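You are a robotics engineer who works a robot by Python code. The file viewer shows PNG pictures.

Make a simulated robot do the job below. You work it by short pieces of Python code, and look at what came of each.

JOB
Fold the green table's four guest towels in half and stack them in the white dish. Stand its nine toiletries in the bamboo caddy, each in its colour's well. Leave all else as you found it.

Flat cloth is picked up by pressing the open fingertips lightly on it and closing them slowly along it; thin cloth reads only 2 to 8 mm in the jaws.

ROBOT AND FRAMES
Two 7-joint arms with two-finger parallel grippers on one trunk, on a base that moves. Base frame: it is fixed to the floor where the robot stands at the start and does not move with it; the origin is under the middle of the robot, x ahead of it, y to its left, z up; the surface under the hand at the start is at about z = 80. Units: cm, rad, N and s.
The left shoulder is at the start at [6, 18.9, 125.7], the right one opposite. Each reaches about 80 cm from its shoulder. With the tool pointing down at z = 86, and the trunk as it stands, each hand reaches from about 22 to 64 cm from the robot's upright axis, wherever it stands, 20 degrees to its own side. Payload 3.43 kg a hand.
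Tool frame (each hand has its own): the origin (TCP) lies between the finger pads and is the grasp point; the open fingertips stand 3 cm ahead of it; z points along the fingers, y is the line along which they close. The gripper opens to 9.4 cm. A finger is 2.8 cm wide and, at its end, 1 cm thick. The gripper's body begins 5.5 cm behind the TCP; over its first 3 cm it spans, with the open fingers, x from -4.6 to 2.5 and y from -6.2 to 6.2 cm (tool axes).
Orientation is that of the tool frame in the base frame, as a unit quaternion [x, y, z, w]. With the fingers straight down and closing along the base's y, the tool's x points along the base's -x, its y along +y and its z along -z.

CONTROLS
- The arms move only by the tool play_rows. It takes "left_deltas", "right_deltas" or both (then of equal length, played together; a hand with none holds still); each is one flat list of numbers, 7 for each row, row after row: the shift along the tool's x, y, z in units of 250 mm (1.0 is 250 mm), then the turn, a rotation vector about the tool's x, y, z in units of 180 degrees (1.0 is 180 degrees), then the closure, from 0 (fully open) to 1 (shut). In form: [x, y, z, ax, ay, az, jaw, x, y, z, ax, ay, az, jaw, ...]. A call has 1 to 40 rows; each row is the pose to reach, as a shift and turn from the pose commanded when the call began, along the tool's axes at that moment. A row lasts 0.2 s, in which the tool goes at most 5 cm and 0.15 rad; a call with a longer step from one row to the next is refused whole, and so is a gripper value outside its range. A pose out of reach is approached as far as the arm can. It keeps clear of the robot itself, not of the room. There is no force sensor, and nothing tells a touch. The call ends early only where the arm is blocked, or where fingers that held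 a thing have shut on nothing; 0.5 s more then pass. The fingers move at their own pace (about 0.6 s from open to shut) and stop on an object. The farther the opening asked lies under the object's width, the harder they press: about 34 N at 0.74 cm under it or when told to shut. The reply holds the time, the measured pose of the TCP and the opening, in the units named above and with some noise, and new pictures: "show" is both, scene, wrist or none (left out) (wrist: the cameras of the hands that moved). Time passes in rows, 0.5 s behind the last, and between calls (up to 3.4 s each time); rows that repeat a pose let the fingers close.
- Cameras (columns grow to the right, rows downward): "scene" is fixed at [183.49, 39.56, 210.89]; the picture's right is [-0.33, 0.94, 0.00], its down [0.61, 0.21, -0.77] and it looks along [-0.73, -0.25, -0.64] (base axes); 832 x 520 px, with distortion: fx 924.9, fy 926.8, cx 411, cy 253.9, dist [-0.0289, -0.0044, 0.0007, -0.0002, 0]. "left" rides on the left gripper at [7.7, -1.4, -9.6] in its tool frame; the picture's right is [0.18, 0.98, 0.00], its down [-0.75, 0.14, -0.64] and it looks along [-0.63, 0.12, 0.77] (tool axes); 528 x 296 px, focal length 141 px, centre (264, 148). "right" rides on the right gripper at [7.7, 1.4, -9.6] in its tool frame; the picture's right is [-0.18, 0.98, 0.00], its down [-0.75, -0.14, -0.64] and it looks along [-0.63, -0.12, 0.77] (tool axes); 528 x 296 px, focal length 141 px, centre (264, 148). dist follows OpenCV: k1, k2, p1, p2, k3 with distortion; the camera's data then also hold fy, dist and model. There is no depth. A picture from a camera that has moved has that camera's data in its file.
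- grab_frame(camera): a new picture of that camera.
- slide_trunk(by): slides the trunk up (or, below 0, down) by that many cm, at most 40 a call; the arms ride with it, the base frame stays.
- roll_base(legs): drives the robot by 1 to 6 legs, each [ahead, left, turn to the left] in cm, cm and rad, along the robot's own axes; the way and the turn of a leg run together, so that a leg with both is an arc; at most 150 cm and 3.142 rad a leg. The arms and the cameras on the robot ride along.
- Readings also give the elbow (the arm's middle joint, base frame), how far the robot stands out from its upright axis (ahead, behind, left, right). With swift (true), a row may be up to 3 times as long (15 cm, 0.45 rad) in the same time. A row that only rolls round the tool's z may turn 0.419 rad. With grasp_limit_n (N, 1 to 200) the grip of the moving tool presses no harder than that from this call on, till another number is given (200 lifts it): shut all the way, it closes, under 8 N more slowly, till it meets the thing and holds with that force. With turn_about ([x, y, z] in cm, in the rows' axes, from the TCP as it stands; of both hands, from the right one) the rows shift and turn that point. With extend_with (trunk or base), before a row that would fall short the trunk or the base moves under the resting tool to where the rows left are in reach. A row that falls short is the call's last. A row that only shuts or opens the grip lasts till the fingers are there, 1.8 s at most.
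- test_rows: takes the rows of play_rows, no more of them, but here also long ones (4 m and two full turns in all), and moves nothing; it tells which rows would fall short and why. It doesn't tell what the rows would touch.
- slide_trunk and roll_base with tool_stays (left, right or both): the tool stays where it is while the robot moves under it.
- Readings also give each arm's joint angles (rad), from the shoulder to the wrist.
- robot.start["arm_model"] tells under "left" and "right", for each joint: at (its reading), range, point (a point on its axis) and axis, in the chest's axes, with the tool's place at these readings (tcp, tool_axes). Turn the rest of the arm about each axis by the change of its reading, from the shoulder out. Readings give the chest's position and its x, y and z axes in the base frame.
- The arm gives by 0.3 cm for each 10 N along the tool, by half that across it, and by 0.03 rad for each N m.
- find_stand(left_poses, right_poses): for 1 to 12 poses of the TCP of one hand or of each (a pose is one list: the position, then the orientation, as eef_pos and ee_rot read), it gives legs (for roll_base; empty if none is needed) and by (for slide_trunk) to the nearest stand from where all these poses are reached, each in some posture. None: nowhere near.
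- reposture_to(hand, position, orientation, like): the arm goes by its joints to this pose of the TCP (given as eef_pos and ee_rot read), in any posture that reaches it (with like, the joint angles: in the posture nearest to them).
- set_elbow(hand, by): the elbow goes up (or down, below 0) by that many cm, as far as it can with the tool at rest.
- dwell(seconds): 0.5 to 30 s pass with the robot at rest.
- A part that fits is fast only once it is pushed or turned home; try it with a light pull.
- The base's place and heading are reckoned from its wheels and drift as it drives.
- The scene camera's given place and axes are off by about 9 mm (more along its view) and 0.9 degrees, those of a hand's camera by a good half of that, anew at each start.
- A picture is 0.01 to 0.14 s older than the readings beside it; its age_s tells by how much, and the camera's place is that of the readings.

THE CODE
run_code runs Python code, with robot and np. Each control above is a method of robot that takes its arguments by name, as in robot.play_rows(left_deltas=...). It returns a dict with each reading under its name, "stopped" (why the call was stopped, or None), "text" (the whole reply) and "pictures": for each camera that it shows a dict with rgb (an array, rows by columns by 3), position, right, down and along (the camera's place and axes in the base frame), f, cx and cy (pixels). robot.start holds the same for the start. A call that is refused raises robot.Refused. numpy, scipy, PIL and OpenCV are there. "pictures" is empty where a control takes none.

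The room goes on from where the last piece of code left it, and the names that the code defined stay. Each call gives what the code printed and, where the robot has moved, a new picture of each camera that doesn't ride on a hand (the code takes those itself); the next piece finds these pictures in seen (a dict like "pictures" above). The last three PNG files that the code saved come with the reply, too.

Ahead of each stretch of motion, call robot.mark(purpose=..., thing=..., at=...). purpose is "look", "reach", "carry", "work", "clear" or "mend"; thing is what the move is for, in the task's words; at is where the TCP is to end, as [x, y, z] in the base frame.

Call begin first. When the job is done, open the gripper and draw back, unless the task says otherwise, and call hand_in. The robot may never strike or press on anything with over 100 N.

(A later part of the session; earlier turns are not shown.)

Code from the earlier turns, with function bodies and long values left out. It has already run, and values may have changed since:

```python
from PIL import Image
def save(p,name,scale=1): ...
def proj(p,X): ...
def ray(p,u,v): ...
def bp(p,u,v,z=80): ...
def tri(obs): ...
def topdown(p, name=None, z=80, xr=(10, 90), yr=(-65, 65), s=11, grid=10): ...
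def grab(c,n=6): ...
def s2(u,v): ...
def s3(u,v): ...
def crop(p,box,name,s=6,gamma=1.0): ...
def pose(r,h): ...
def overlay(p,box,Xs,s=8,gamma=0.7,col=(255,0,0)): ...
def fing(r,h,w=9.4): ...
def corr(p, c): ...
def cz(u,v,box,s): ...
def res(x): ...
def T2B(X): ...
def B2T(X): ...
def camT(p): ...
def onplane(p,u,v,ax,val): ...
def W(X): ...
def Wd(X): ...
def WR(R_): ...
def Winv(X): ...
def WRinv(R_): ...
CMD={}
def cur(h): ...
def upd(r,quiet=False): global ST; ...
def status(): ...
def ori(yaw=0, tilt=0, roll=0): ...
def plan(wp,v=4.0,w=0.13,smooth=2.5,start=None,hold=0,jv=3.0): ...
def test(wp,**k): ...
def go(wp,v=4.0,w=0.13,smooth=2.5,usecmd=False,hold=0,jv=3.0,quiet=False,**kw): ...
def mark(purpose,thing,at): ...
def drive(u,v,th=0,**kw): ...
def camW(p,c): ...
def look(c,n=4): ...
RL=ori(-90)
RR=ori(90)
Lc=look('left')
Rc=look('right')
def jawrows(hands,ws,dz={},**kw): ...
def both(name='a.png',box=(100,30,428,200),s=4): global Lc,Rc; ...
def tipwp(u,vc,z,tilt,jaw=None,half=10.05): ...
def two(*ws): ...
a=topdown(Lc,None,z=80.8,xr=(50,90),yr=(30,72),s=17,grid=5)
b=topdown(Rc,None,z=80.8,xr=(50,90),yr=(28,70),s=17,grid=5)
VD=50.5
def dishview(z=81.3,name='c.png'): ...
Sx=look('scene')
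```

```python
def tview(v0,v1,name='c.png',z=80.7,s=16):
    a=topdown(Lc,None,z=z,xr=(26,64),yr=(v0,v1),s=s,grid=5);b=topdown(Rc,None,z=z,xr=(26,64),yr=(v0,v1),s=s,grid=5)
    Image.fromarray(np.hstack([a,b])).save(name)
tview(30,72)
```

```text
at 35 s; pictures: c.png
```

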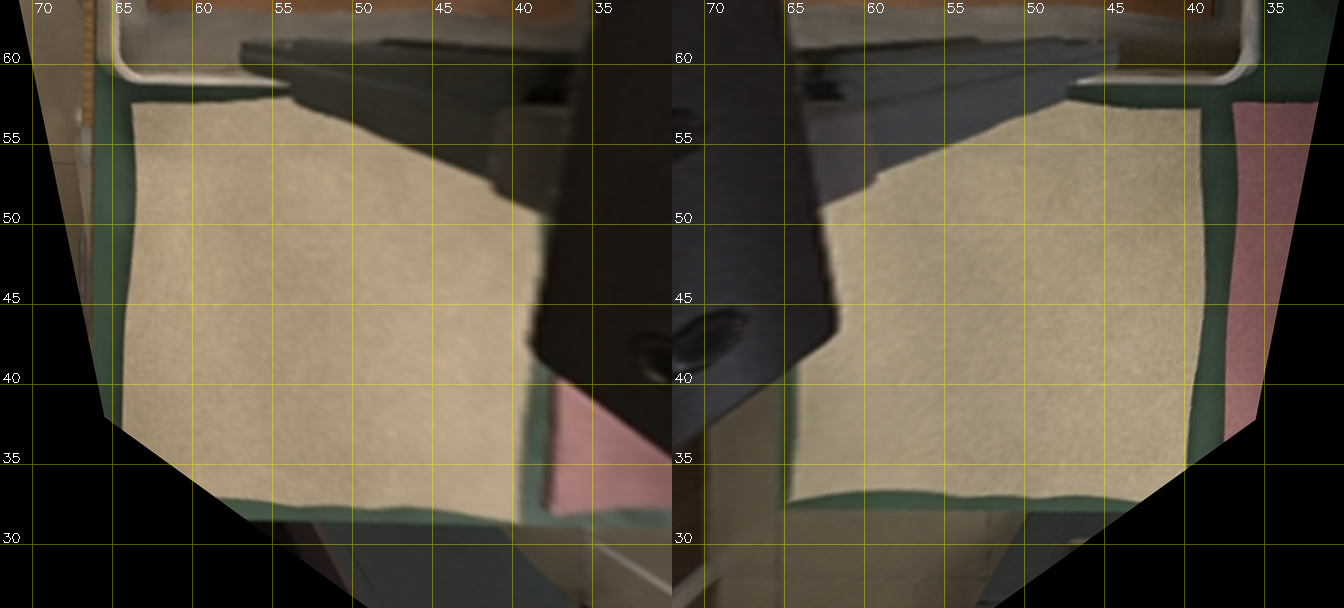

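```python
def reach_towel(name,uL,uR,vc,pre=[],zL=83.35,zR=83.2,vpre=[]):
    mark('reach',name,[(uL+uR)/2,vc,83.4])
    wp={'left':[w_['left'] for w_ in pre]+[([uL,vc+10.05,86.3],RL,5),([uL,vc+10.05,84.4],),([uL,vc+10.05,zL],)],
        'right':[w_['right'] for w_ in pre]+[([uR,vc-10.05,86.3],RR,5),([uR,vc-10.05,84.4],),([uR,vc-10.05,zR],)]}
    go(wp,v=list(vpre)+[3,1.5,0.6],smooth=2)
    both(); tview(vc-21,vc+21)
reach_towel('beige guest towel',44.9,44.6,51.4,[tipwp(53,51.2,89.8,3,5)],vpre=[3.5])
```

```text
left [44.86 61.52 83.65] x [-0.001  1.     0.003] z [ 0.007  0.003 -1.   ] w 5.0 q [-0.04, 0.976, 0.6, 1.517, -0.049, 0.04, -1.491]
right [44.55 41.46 83.46] x [-0.001 -1.    -0.006] z [ 0.002  0.006 -1.   ] w 4.94 q [-0.454, 1.014, 0.59, 1.372, 0.024, 0.161, -1.127]
base [ 5.05 43.52] 0.0123 chest z 125.69 t 37.8
at 38 s; pictures: scene, a.png, c.png
```

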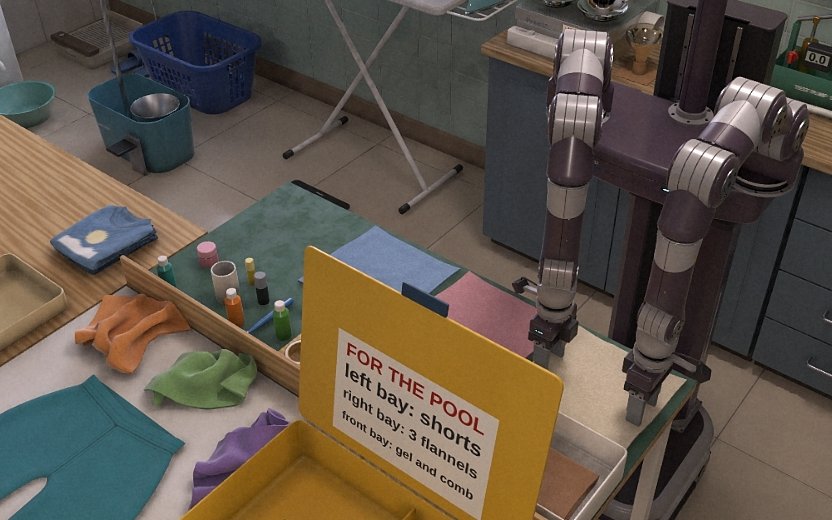

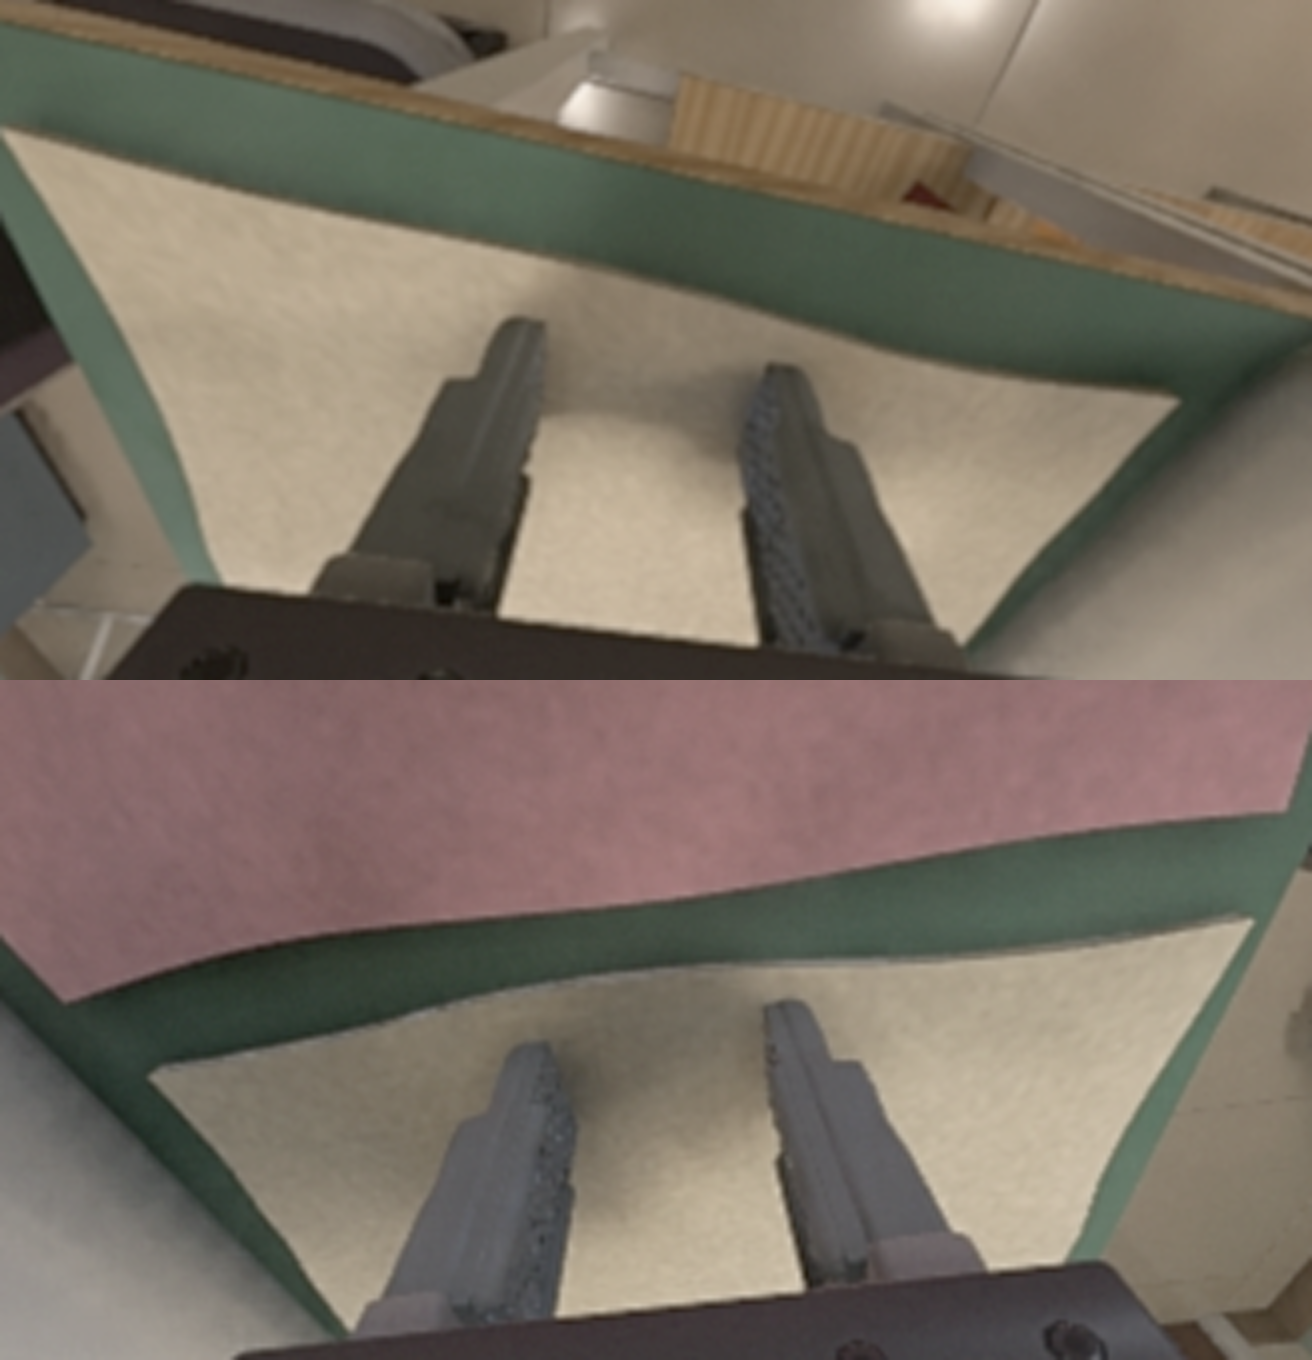

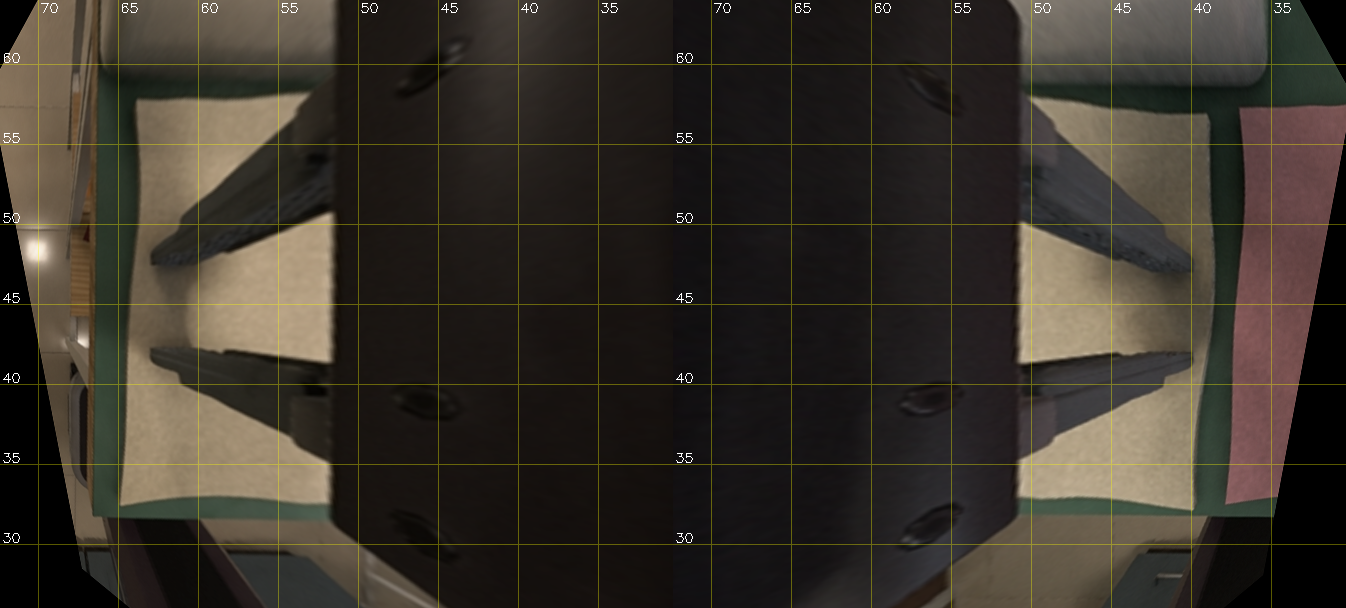

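```python
def pinch(name):
    c=(cur('left')[0]+cur('right')[0])/2
    mark('work',name,c)
    r=jawrows(['left','right'],[4.5,4,3.5,3,2.5,2,1.5,0.8,0,0])
    return 0.25<r['left_gripper_width']<1.3 and 0.25<r['right_gripper_width']<1.3
def up(z):
    return {h:(np.array([*CMD[h][0][:2],z]),CMD[h][1],None) for h in('left','right')}
ok=pinch('beige guest towel')
if ok:
    mark('work','beige guest towel',[44.7,51.4,100])
    go(two(up(96),up(101)),v=[2.2,3],usecmd=True)
    both(); Sx=look('scene');crop(Sx,(480,220,720,420),'b.png',5,0.8)
```

```text
STOPPED stopped in row 6 (left hand): the held thing left the tool; the commanded pose is now the measured one
left [44.93 61.48 83.75] x [0.006 1.    0.006] z [ 0.002  0.006 -1.   ] w 1.87 q [-0.045, 0.949, 0.641, 1.491, -0.133, 0.059, -1.408]
right [44.69 41.47 83.55] x [-0.001 -1.    -0.003] z [ 0.002  0.003 -1.   ] w 1.91 q [-0.456, 1.009, 0.59, 1.374, 0.009, 0.164, -1.114]
base [ 5.05 43.52] 0.0123 chest z 125.64 t 41.1
at 41 s; pictures: scene
```

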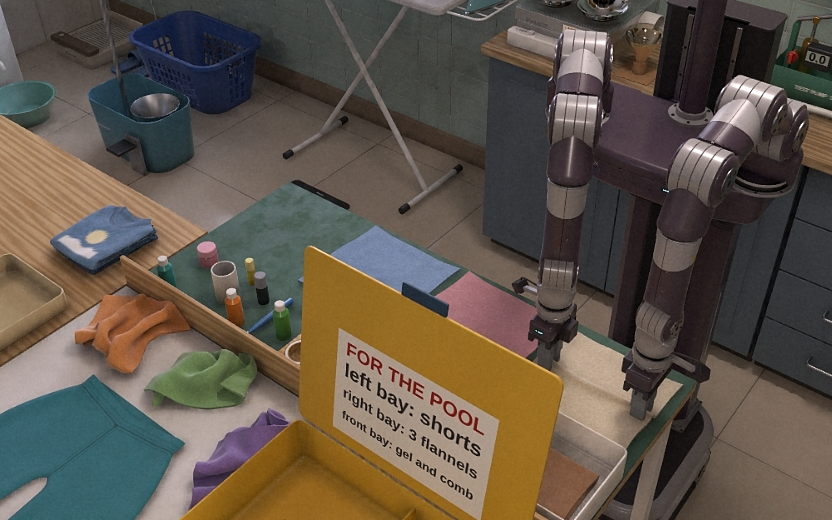

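```python
both(); tview(30,72); Sx=look('scene');crop(Sx,(480,280,720,480),'b.png',5,0.8)
```

```text
at 41 s; pictures: a.png, c.png, b.png
```

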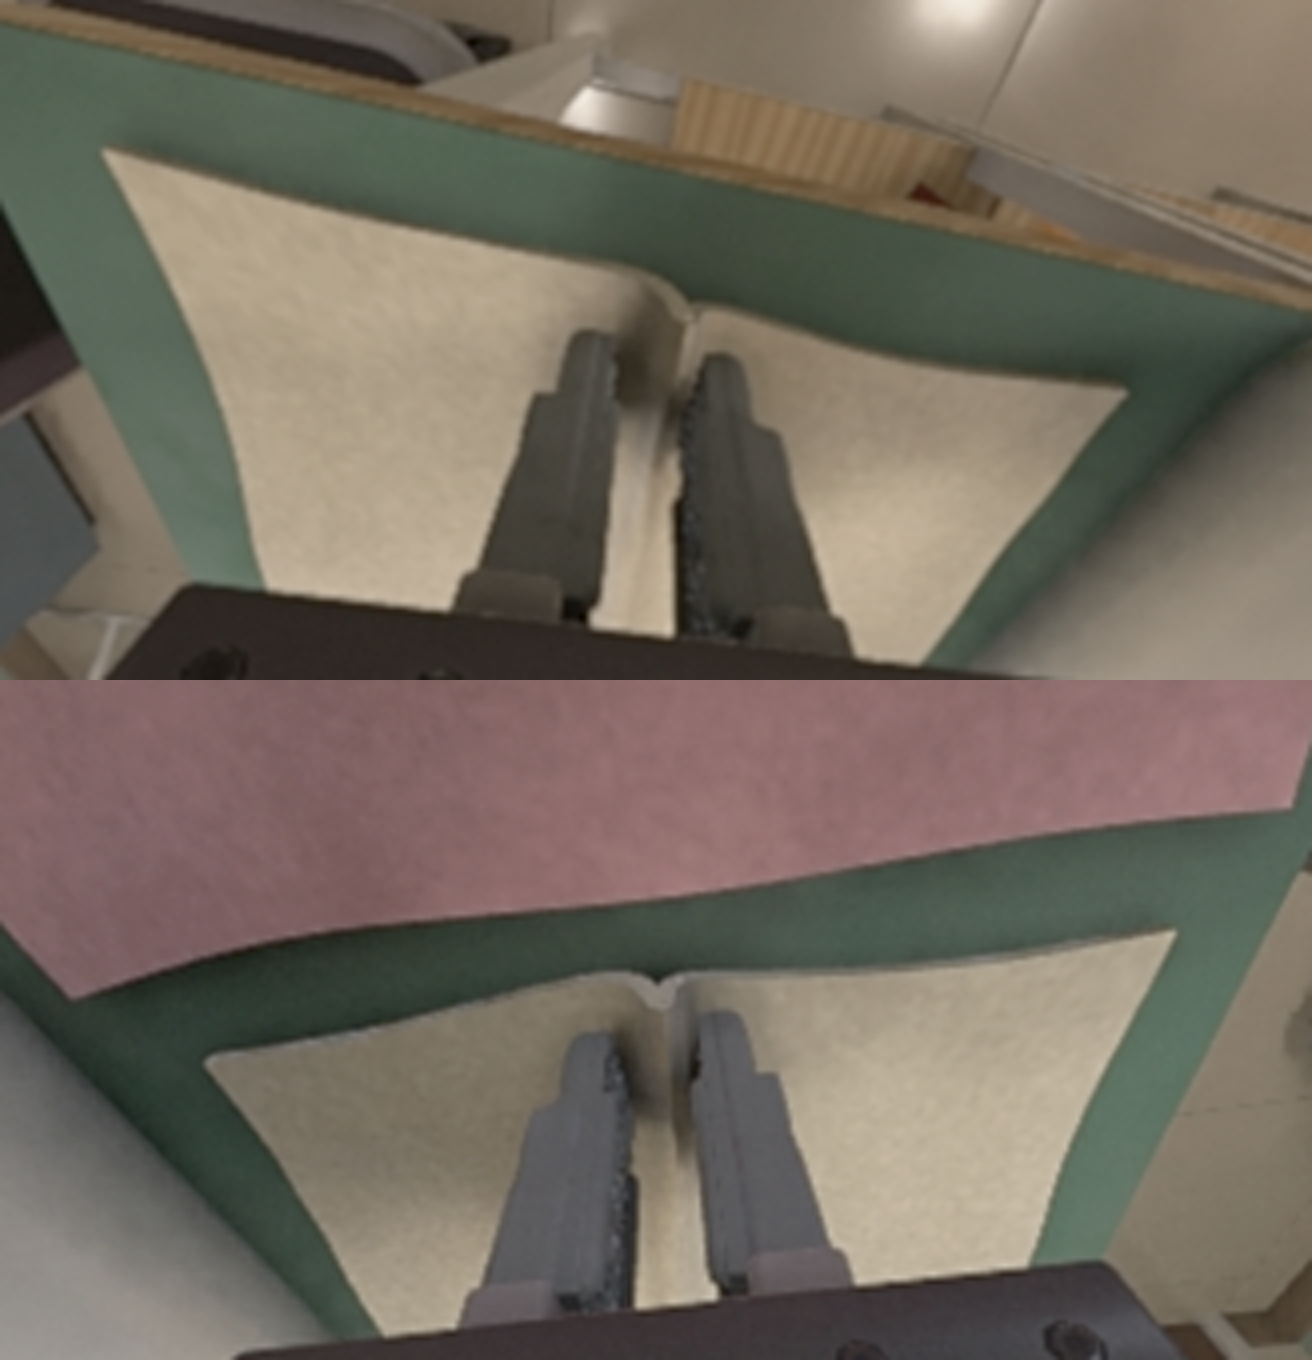

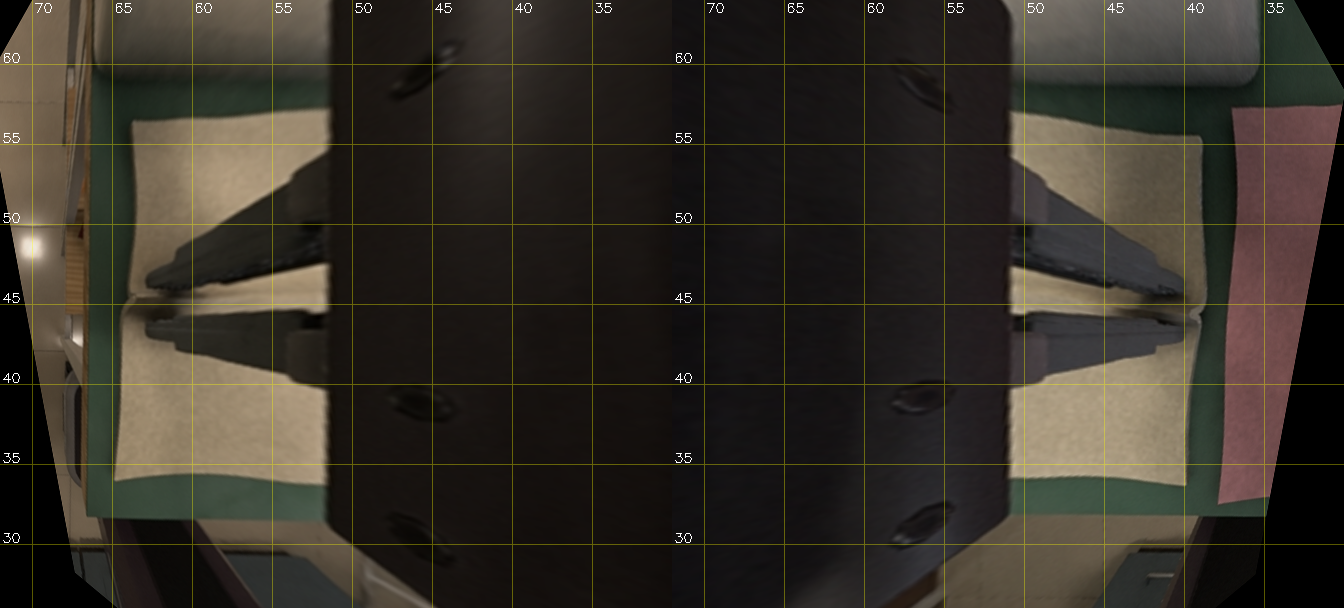

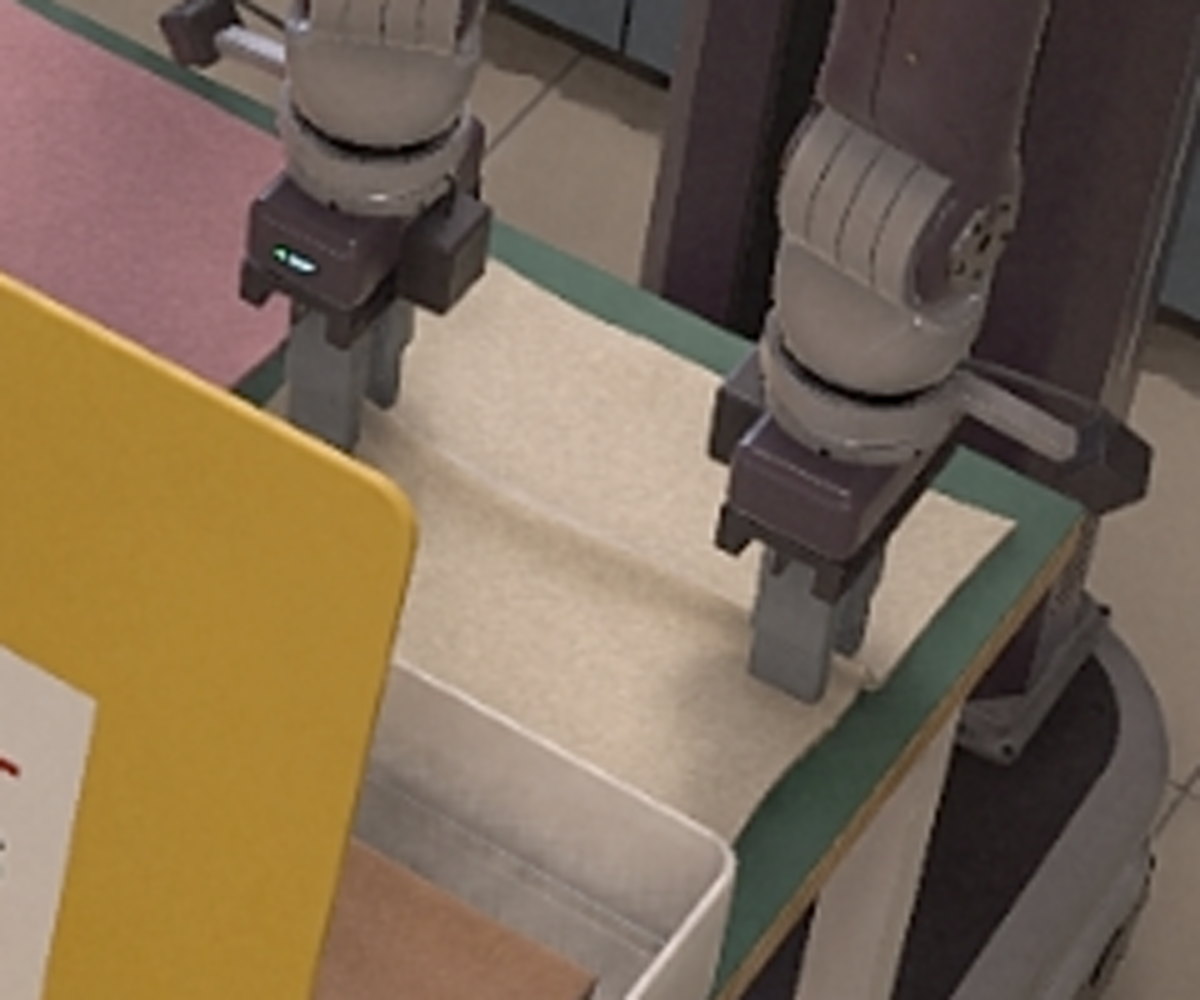

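```python
for h in('left','right'): CMD[h]=(cur(h)[0],RL if h=='left' else RR)
r=jawrows(['left','right'],[1.4,0,0],dz={'left':-0.15,'right':-0.1})
if not r['stopped'] and 0.25<r['left_gripper_width']<1.3 and 0.25<r['right_gripper_width']<1.3:
    mark('work','beige guest towel',[44.7,51.4,100])
    go(two(up(96),up(101)),v=[2.2,3])
both(); Sx=look('scene');crop(Sx,(480,220,720,420),'b.png',5,0.8)
```

```text
left [45.03 61.5  83.68] x [0.007 1.    0.007] z [ 0.005  0.007 -1.   ] w 0.46 q [-0.042, 0.96, 0.625, 1.496, -0.112, 0.054, -1.433]
right [44.7  41.48 83.48] x [-0.001 -1.    -0.003] z [ 0.002  0.003 -1.   ] w 0.68 q [-0.456, 1.012, 0.588, 1.37, 0.012, 0.166, -1.115]
base [ 5.05 43.52] 0.0123 chest z 125.66 t 46.6
left [ 44.86  61.46 100.76] x [ 0.001  1.    -0.003] z [-0.002 -0.003 -1.   ] w 0.45 q [-0.038, 0.461, 0.51, 1.855, 0.007, 0.316, -1.548]
right [ 44.67  41.46 100.88] x [-0.001 -1.    -0.003] z [-0.001  0.003 -1.   ] w 0.65 q [-0.456, 0.504, 0.522, 1.7, 0.005, 0.41, -1.11]
base [ 5.05 43.52] 0.0123 chest z 125.66 t 49.8
at 51 s; pictures: scene, a.png, b.png
```

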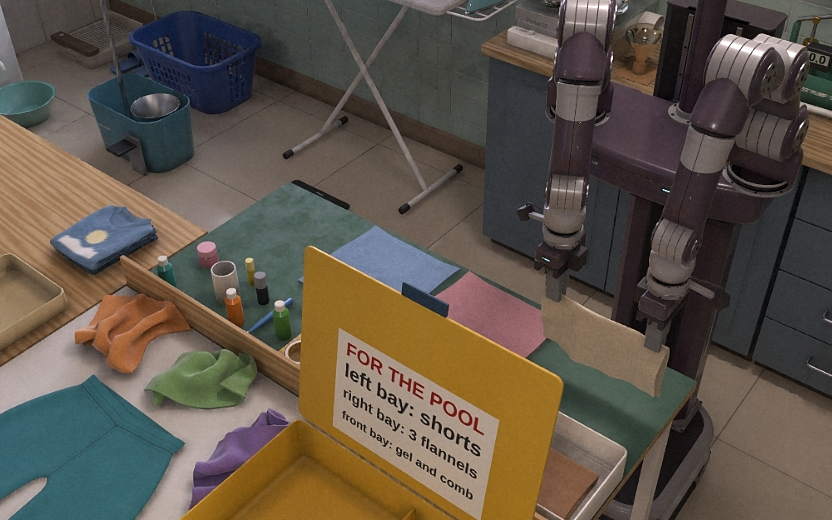

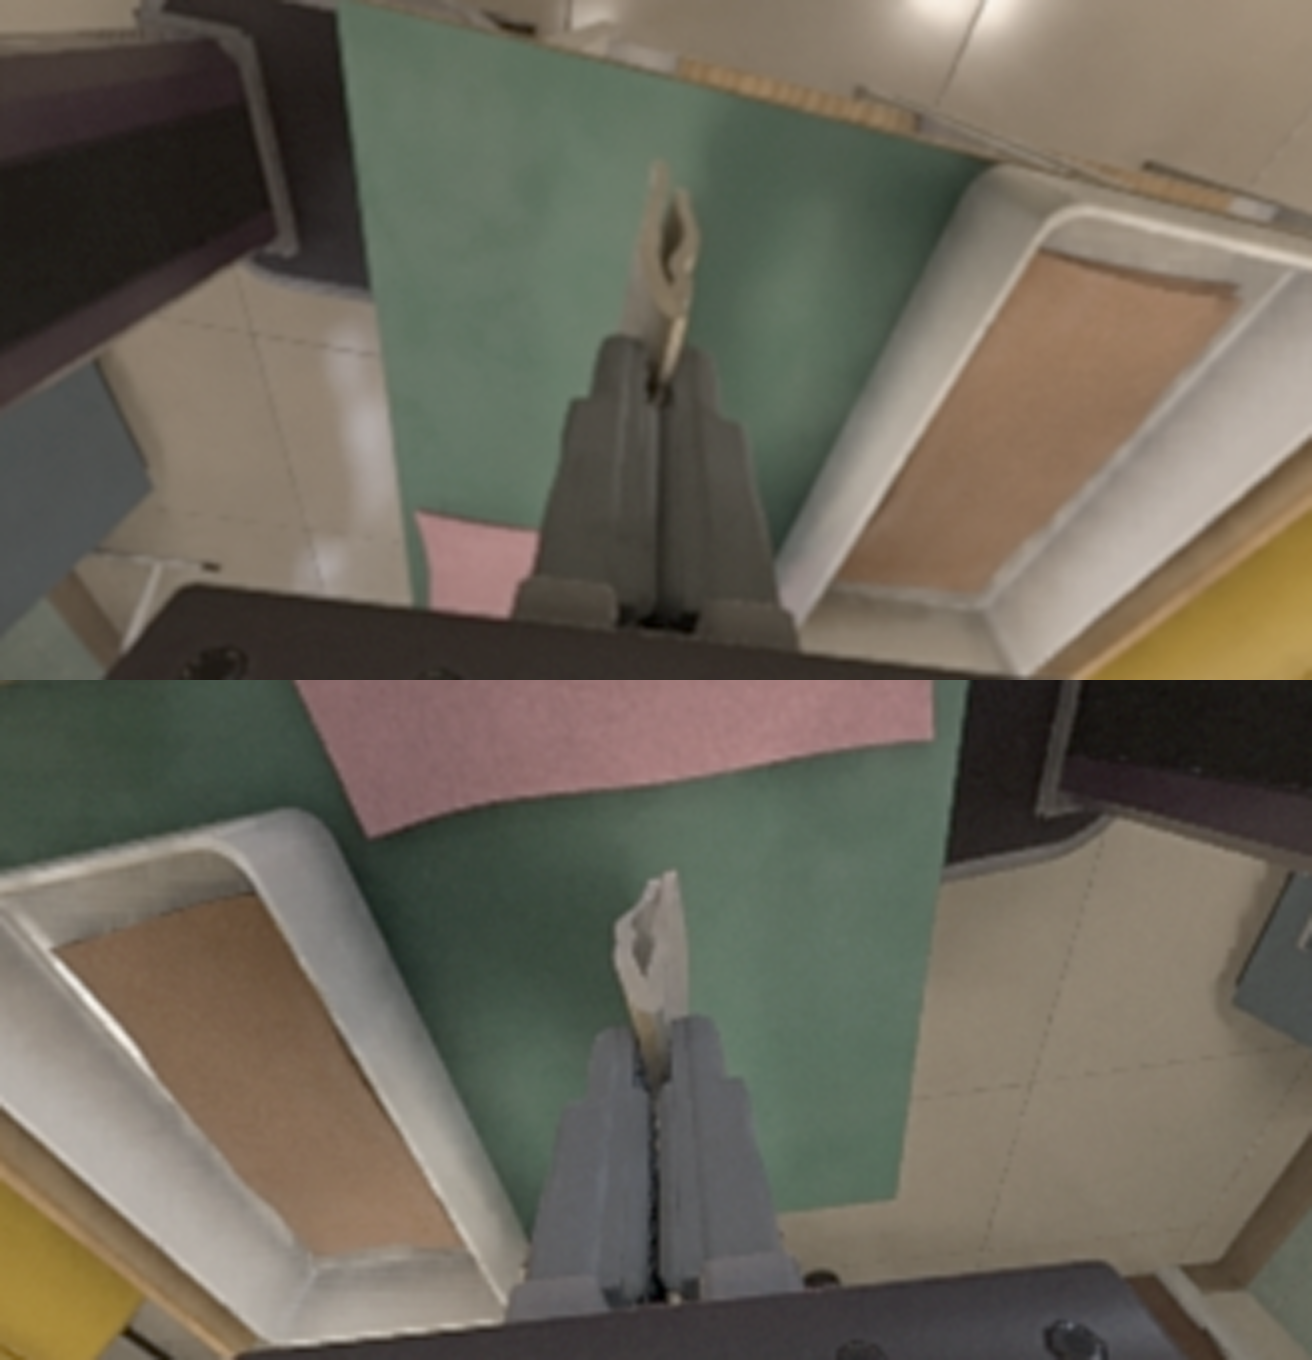

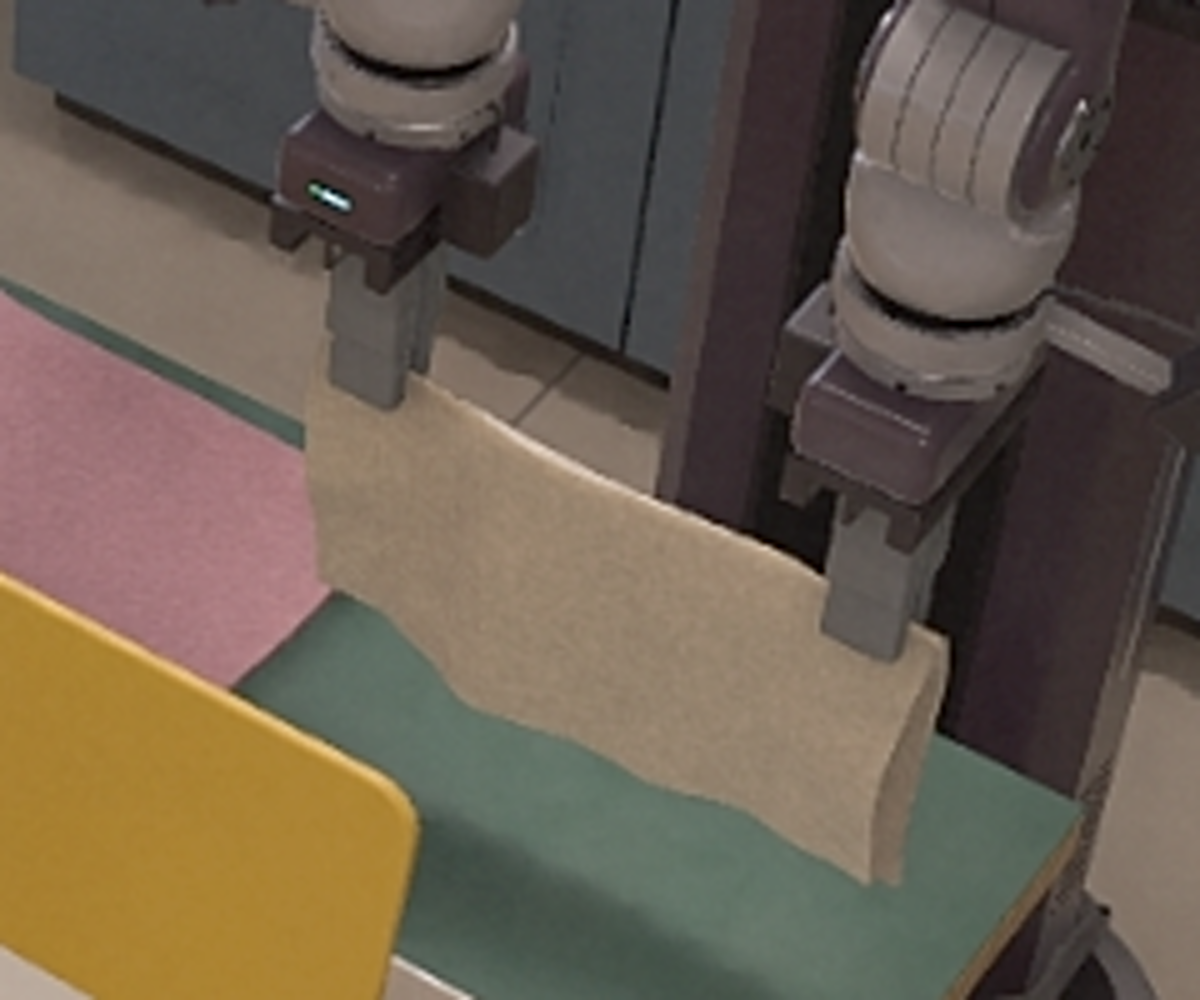

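```python
def lay(name,k,pre,du=0,vd=None,vpre=[3.5]):
    dz=0.8*k; vd=VD if vd is None else vd
    mark('carry',name,[64+du,vd,85.2+dz])
    r=go(two(*pre,tipwp(69+du,vd,101,26),tipwp(73.6+du,vd,98.5,30),tipwp(74.3+du,vd,94.5+dz,30),tipwp(74.3+du,vd,92.4+dz,30),tipwp(72.1+du,vd,89.7+dz,27),tipwp(68.5+du,vd,85.9+dz,21),tipwp(64.8+du,vd,82.3+dz,15)),
       v=list(vpre)+[3.5,2,1.5,1.2,1.5,1.8,1.5],smooth=2.5)
    return r
def release(name,k,du=0,vd=None):
    dz=0.8*k; vd=VD if vd is None else vd
    mark('clear',name,[63,vd,94])
    return go(two(tipwp(64.8+du,vd,82.3+dz,15,2.4),tipwp(64.8+du,vd,82.4+dz,15,2.4),tipwp(64.7+du,vd,86+dz,13,2.4),tipwp(63+du,vd,91.5,8,4)),v=[1,0.1,2,3],smooth=1.5,jv=1.5)
def dishshots(z=82):
    global Sx
    both(box=(0,0,528,220),s=3)
    Sx=look('scene');crop(Sx,(480,320,720,520),'b.png',5,0.8); dishview(z)
lay('beige guest towel',1,[tipwp(53,51,101.3,10)])
dishshots(82.2)
```

```text
left [64.03 60.6  86.06] x [-0.009  1.     0.004] z [ 0.268  0.006 -0.963] w 0.44 q [-0.052, 1.229, 0.337, 1.049, -0.072, 0.255, -1.454]
right [64.07 40.5  86.07] x [ 0.006 -1.     0.005] z [ 0.267 -0.003 -0.964] w 0.44 q [-0.314, 1.302, 0.304, 0.913, -0.241, 0.377, -1.038]
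base [ 5.05 43.52] 0.0123 chest z 125.65 t 56.8
at 57 s; pictures: scene, a.png, b.png, c.png
```

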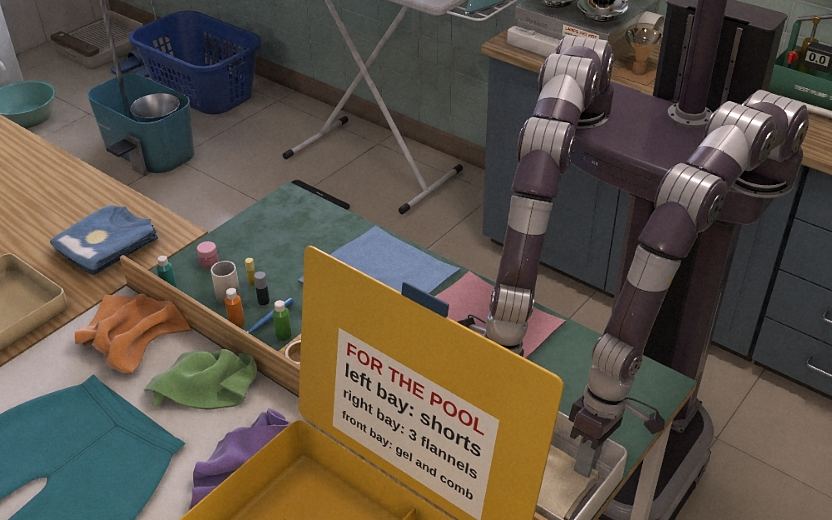

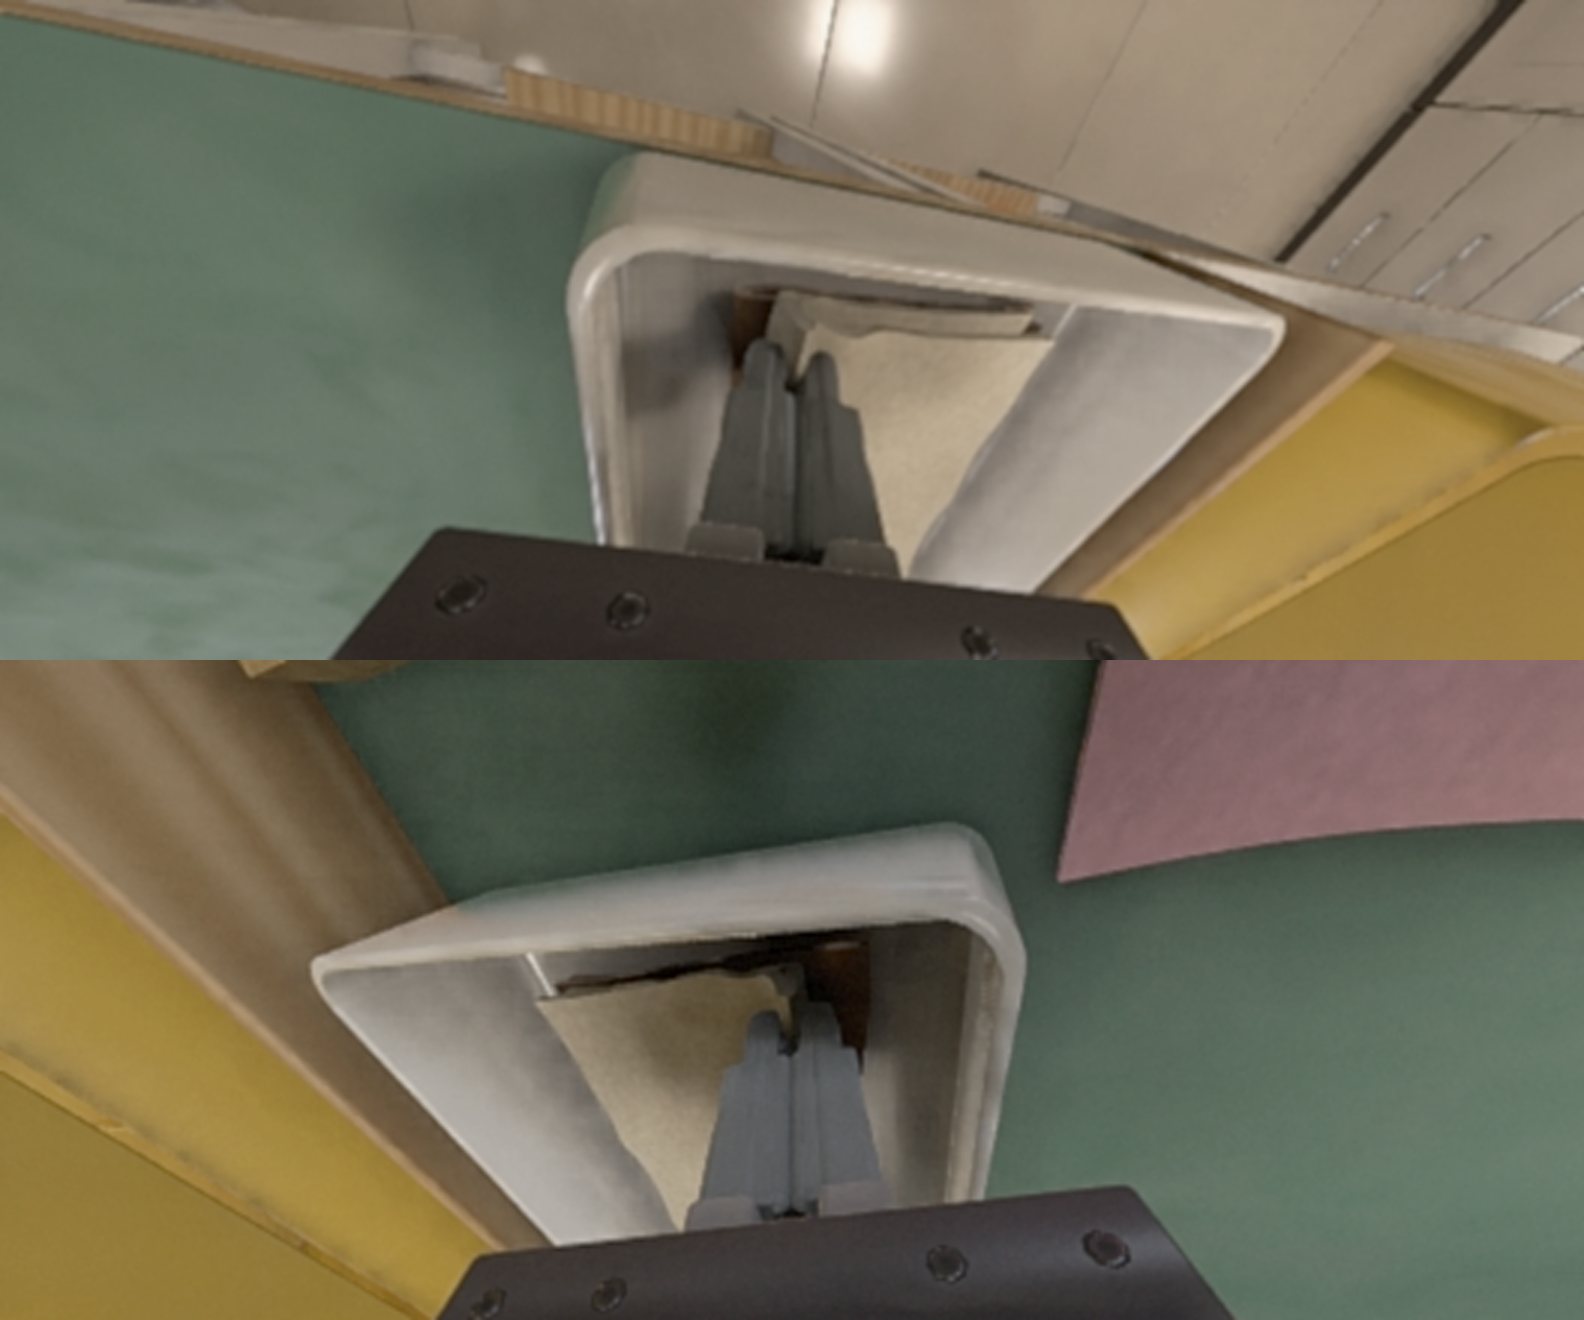

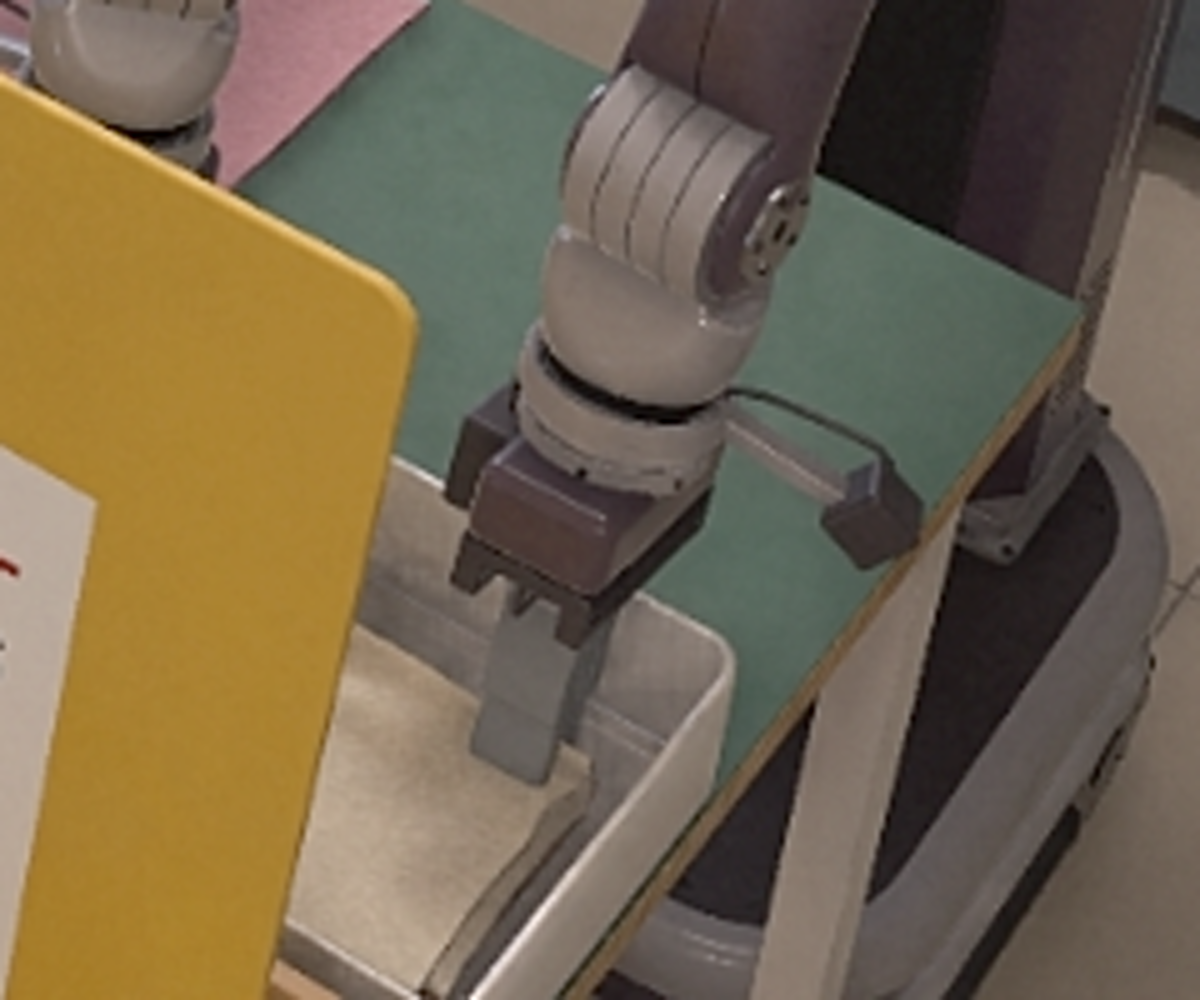

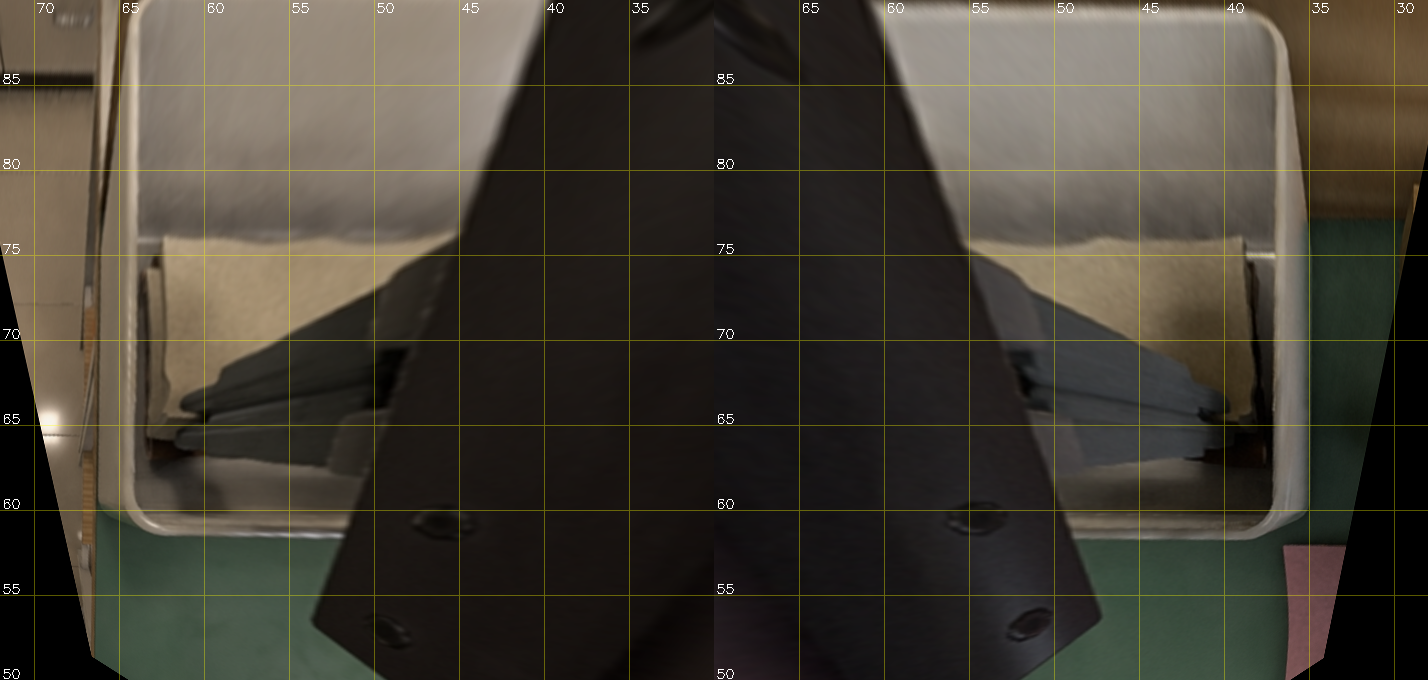

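```python
release('beige guest towel',1)
dishshots(82.3)
```

```text
left [62.75 60.61 94.42] x [ 0.004  1.    -0.002] z [ 0.129 -0.002 -0.992] w 4.04 q [-0.047, 1.026, 0.297, 1.171, -0.007, 0.513, -1.532]
right [62.67 40.42 94.47] x [-0.001 -1.    -0.003] z [ 0.133  0.003 -0.991] w 4.01 q [-0.304, 1.091, 0.271, 1.058, -0.07, 0.593, -1.203]
base [ 5.05 43.52] 0.0123 chest z 125.65 t 59.0
at 59 s; pictures: scene, a.png, b.png, c.png
```

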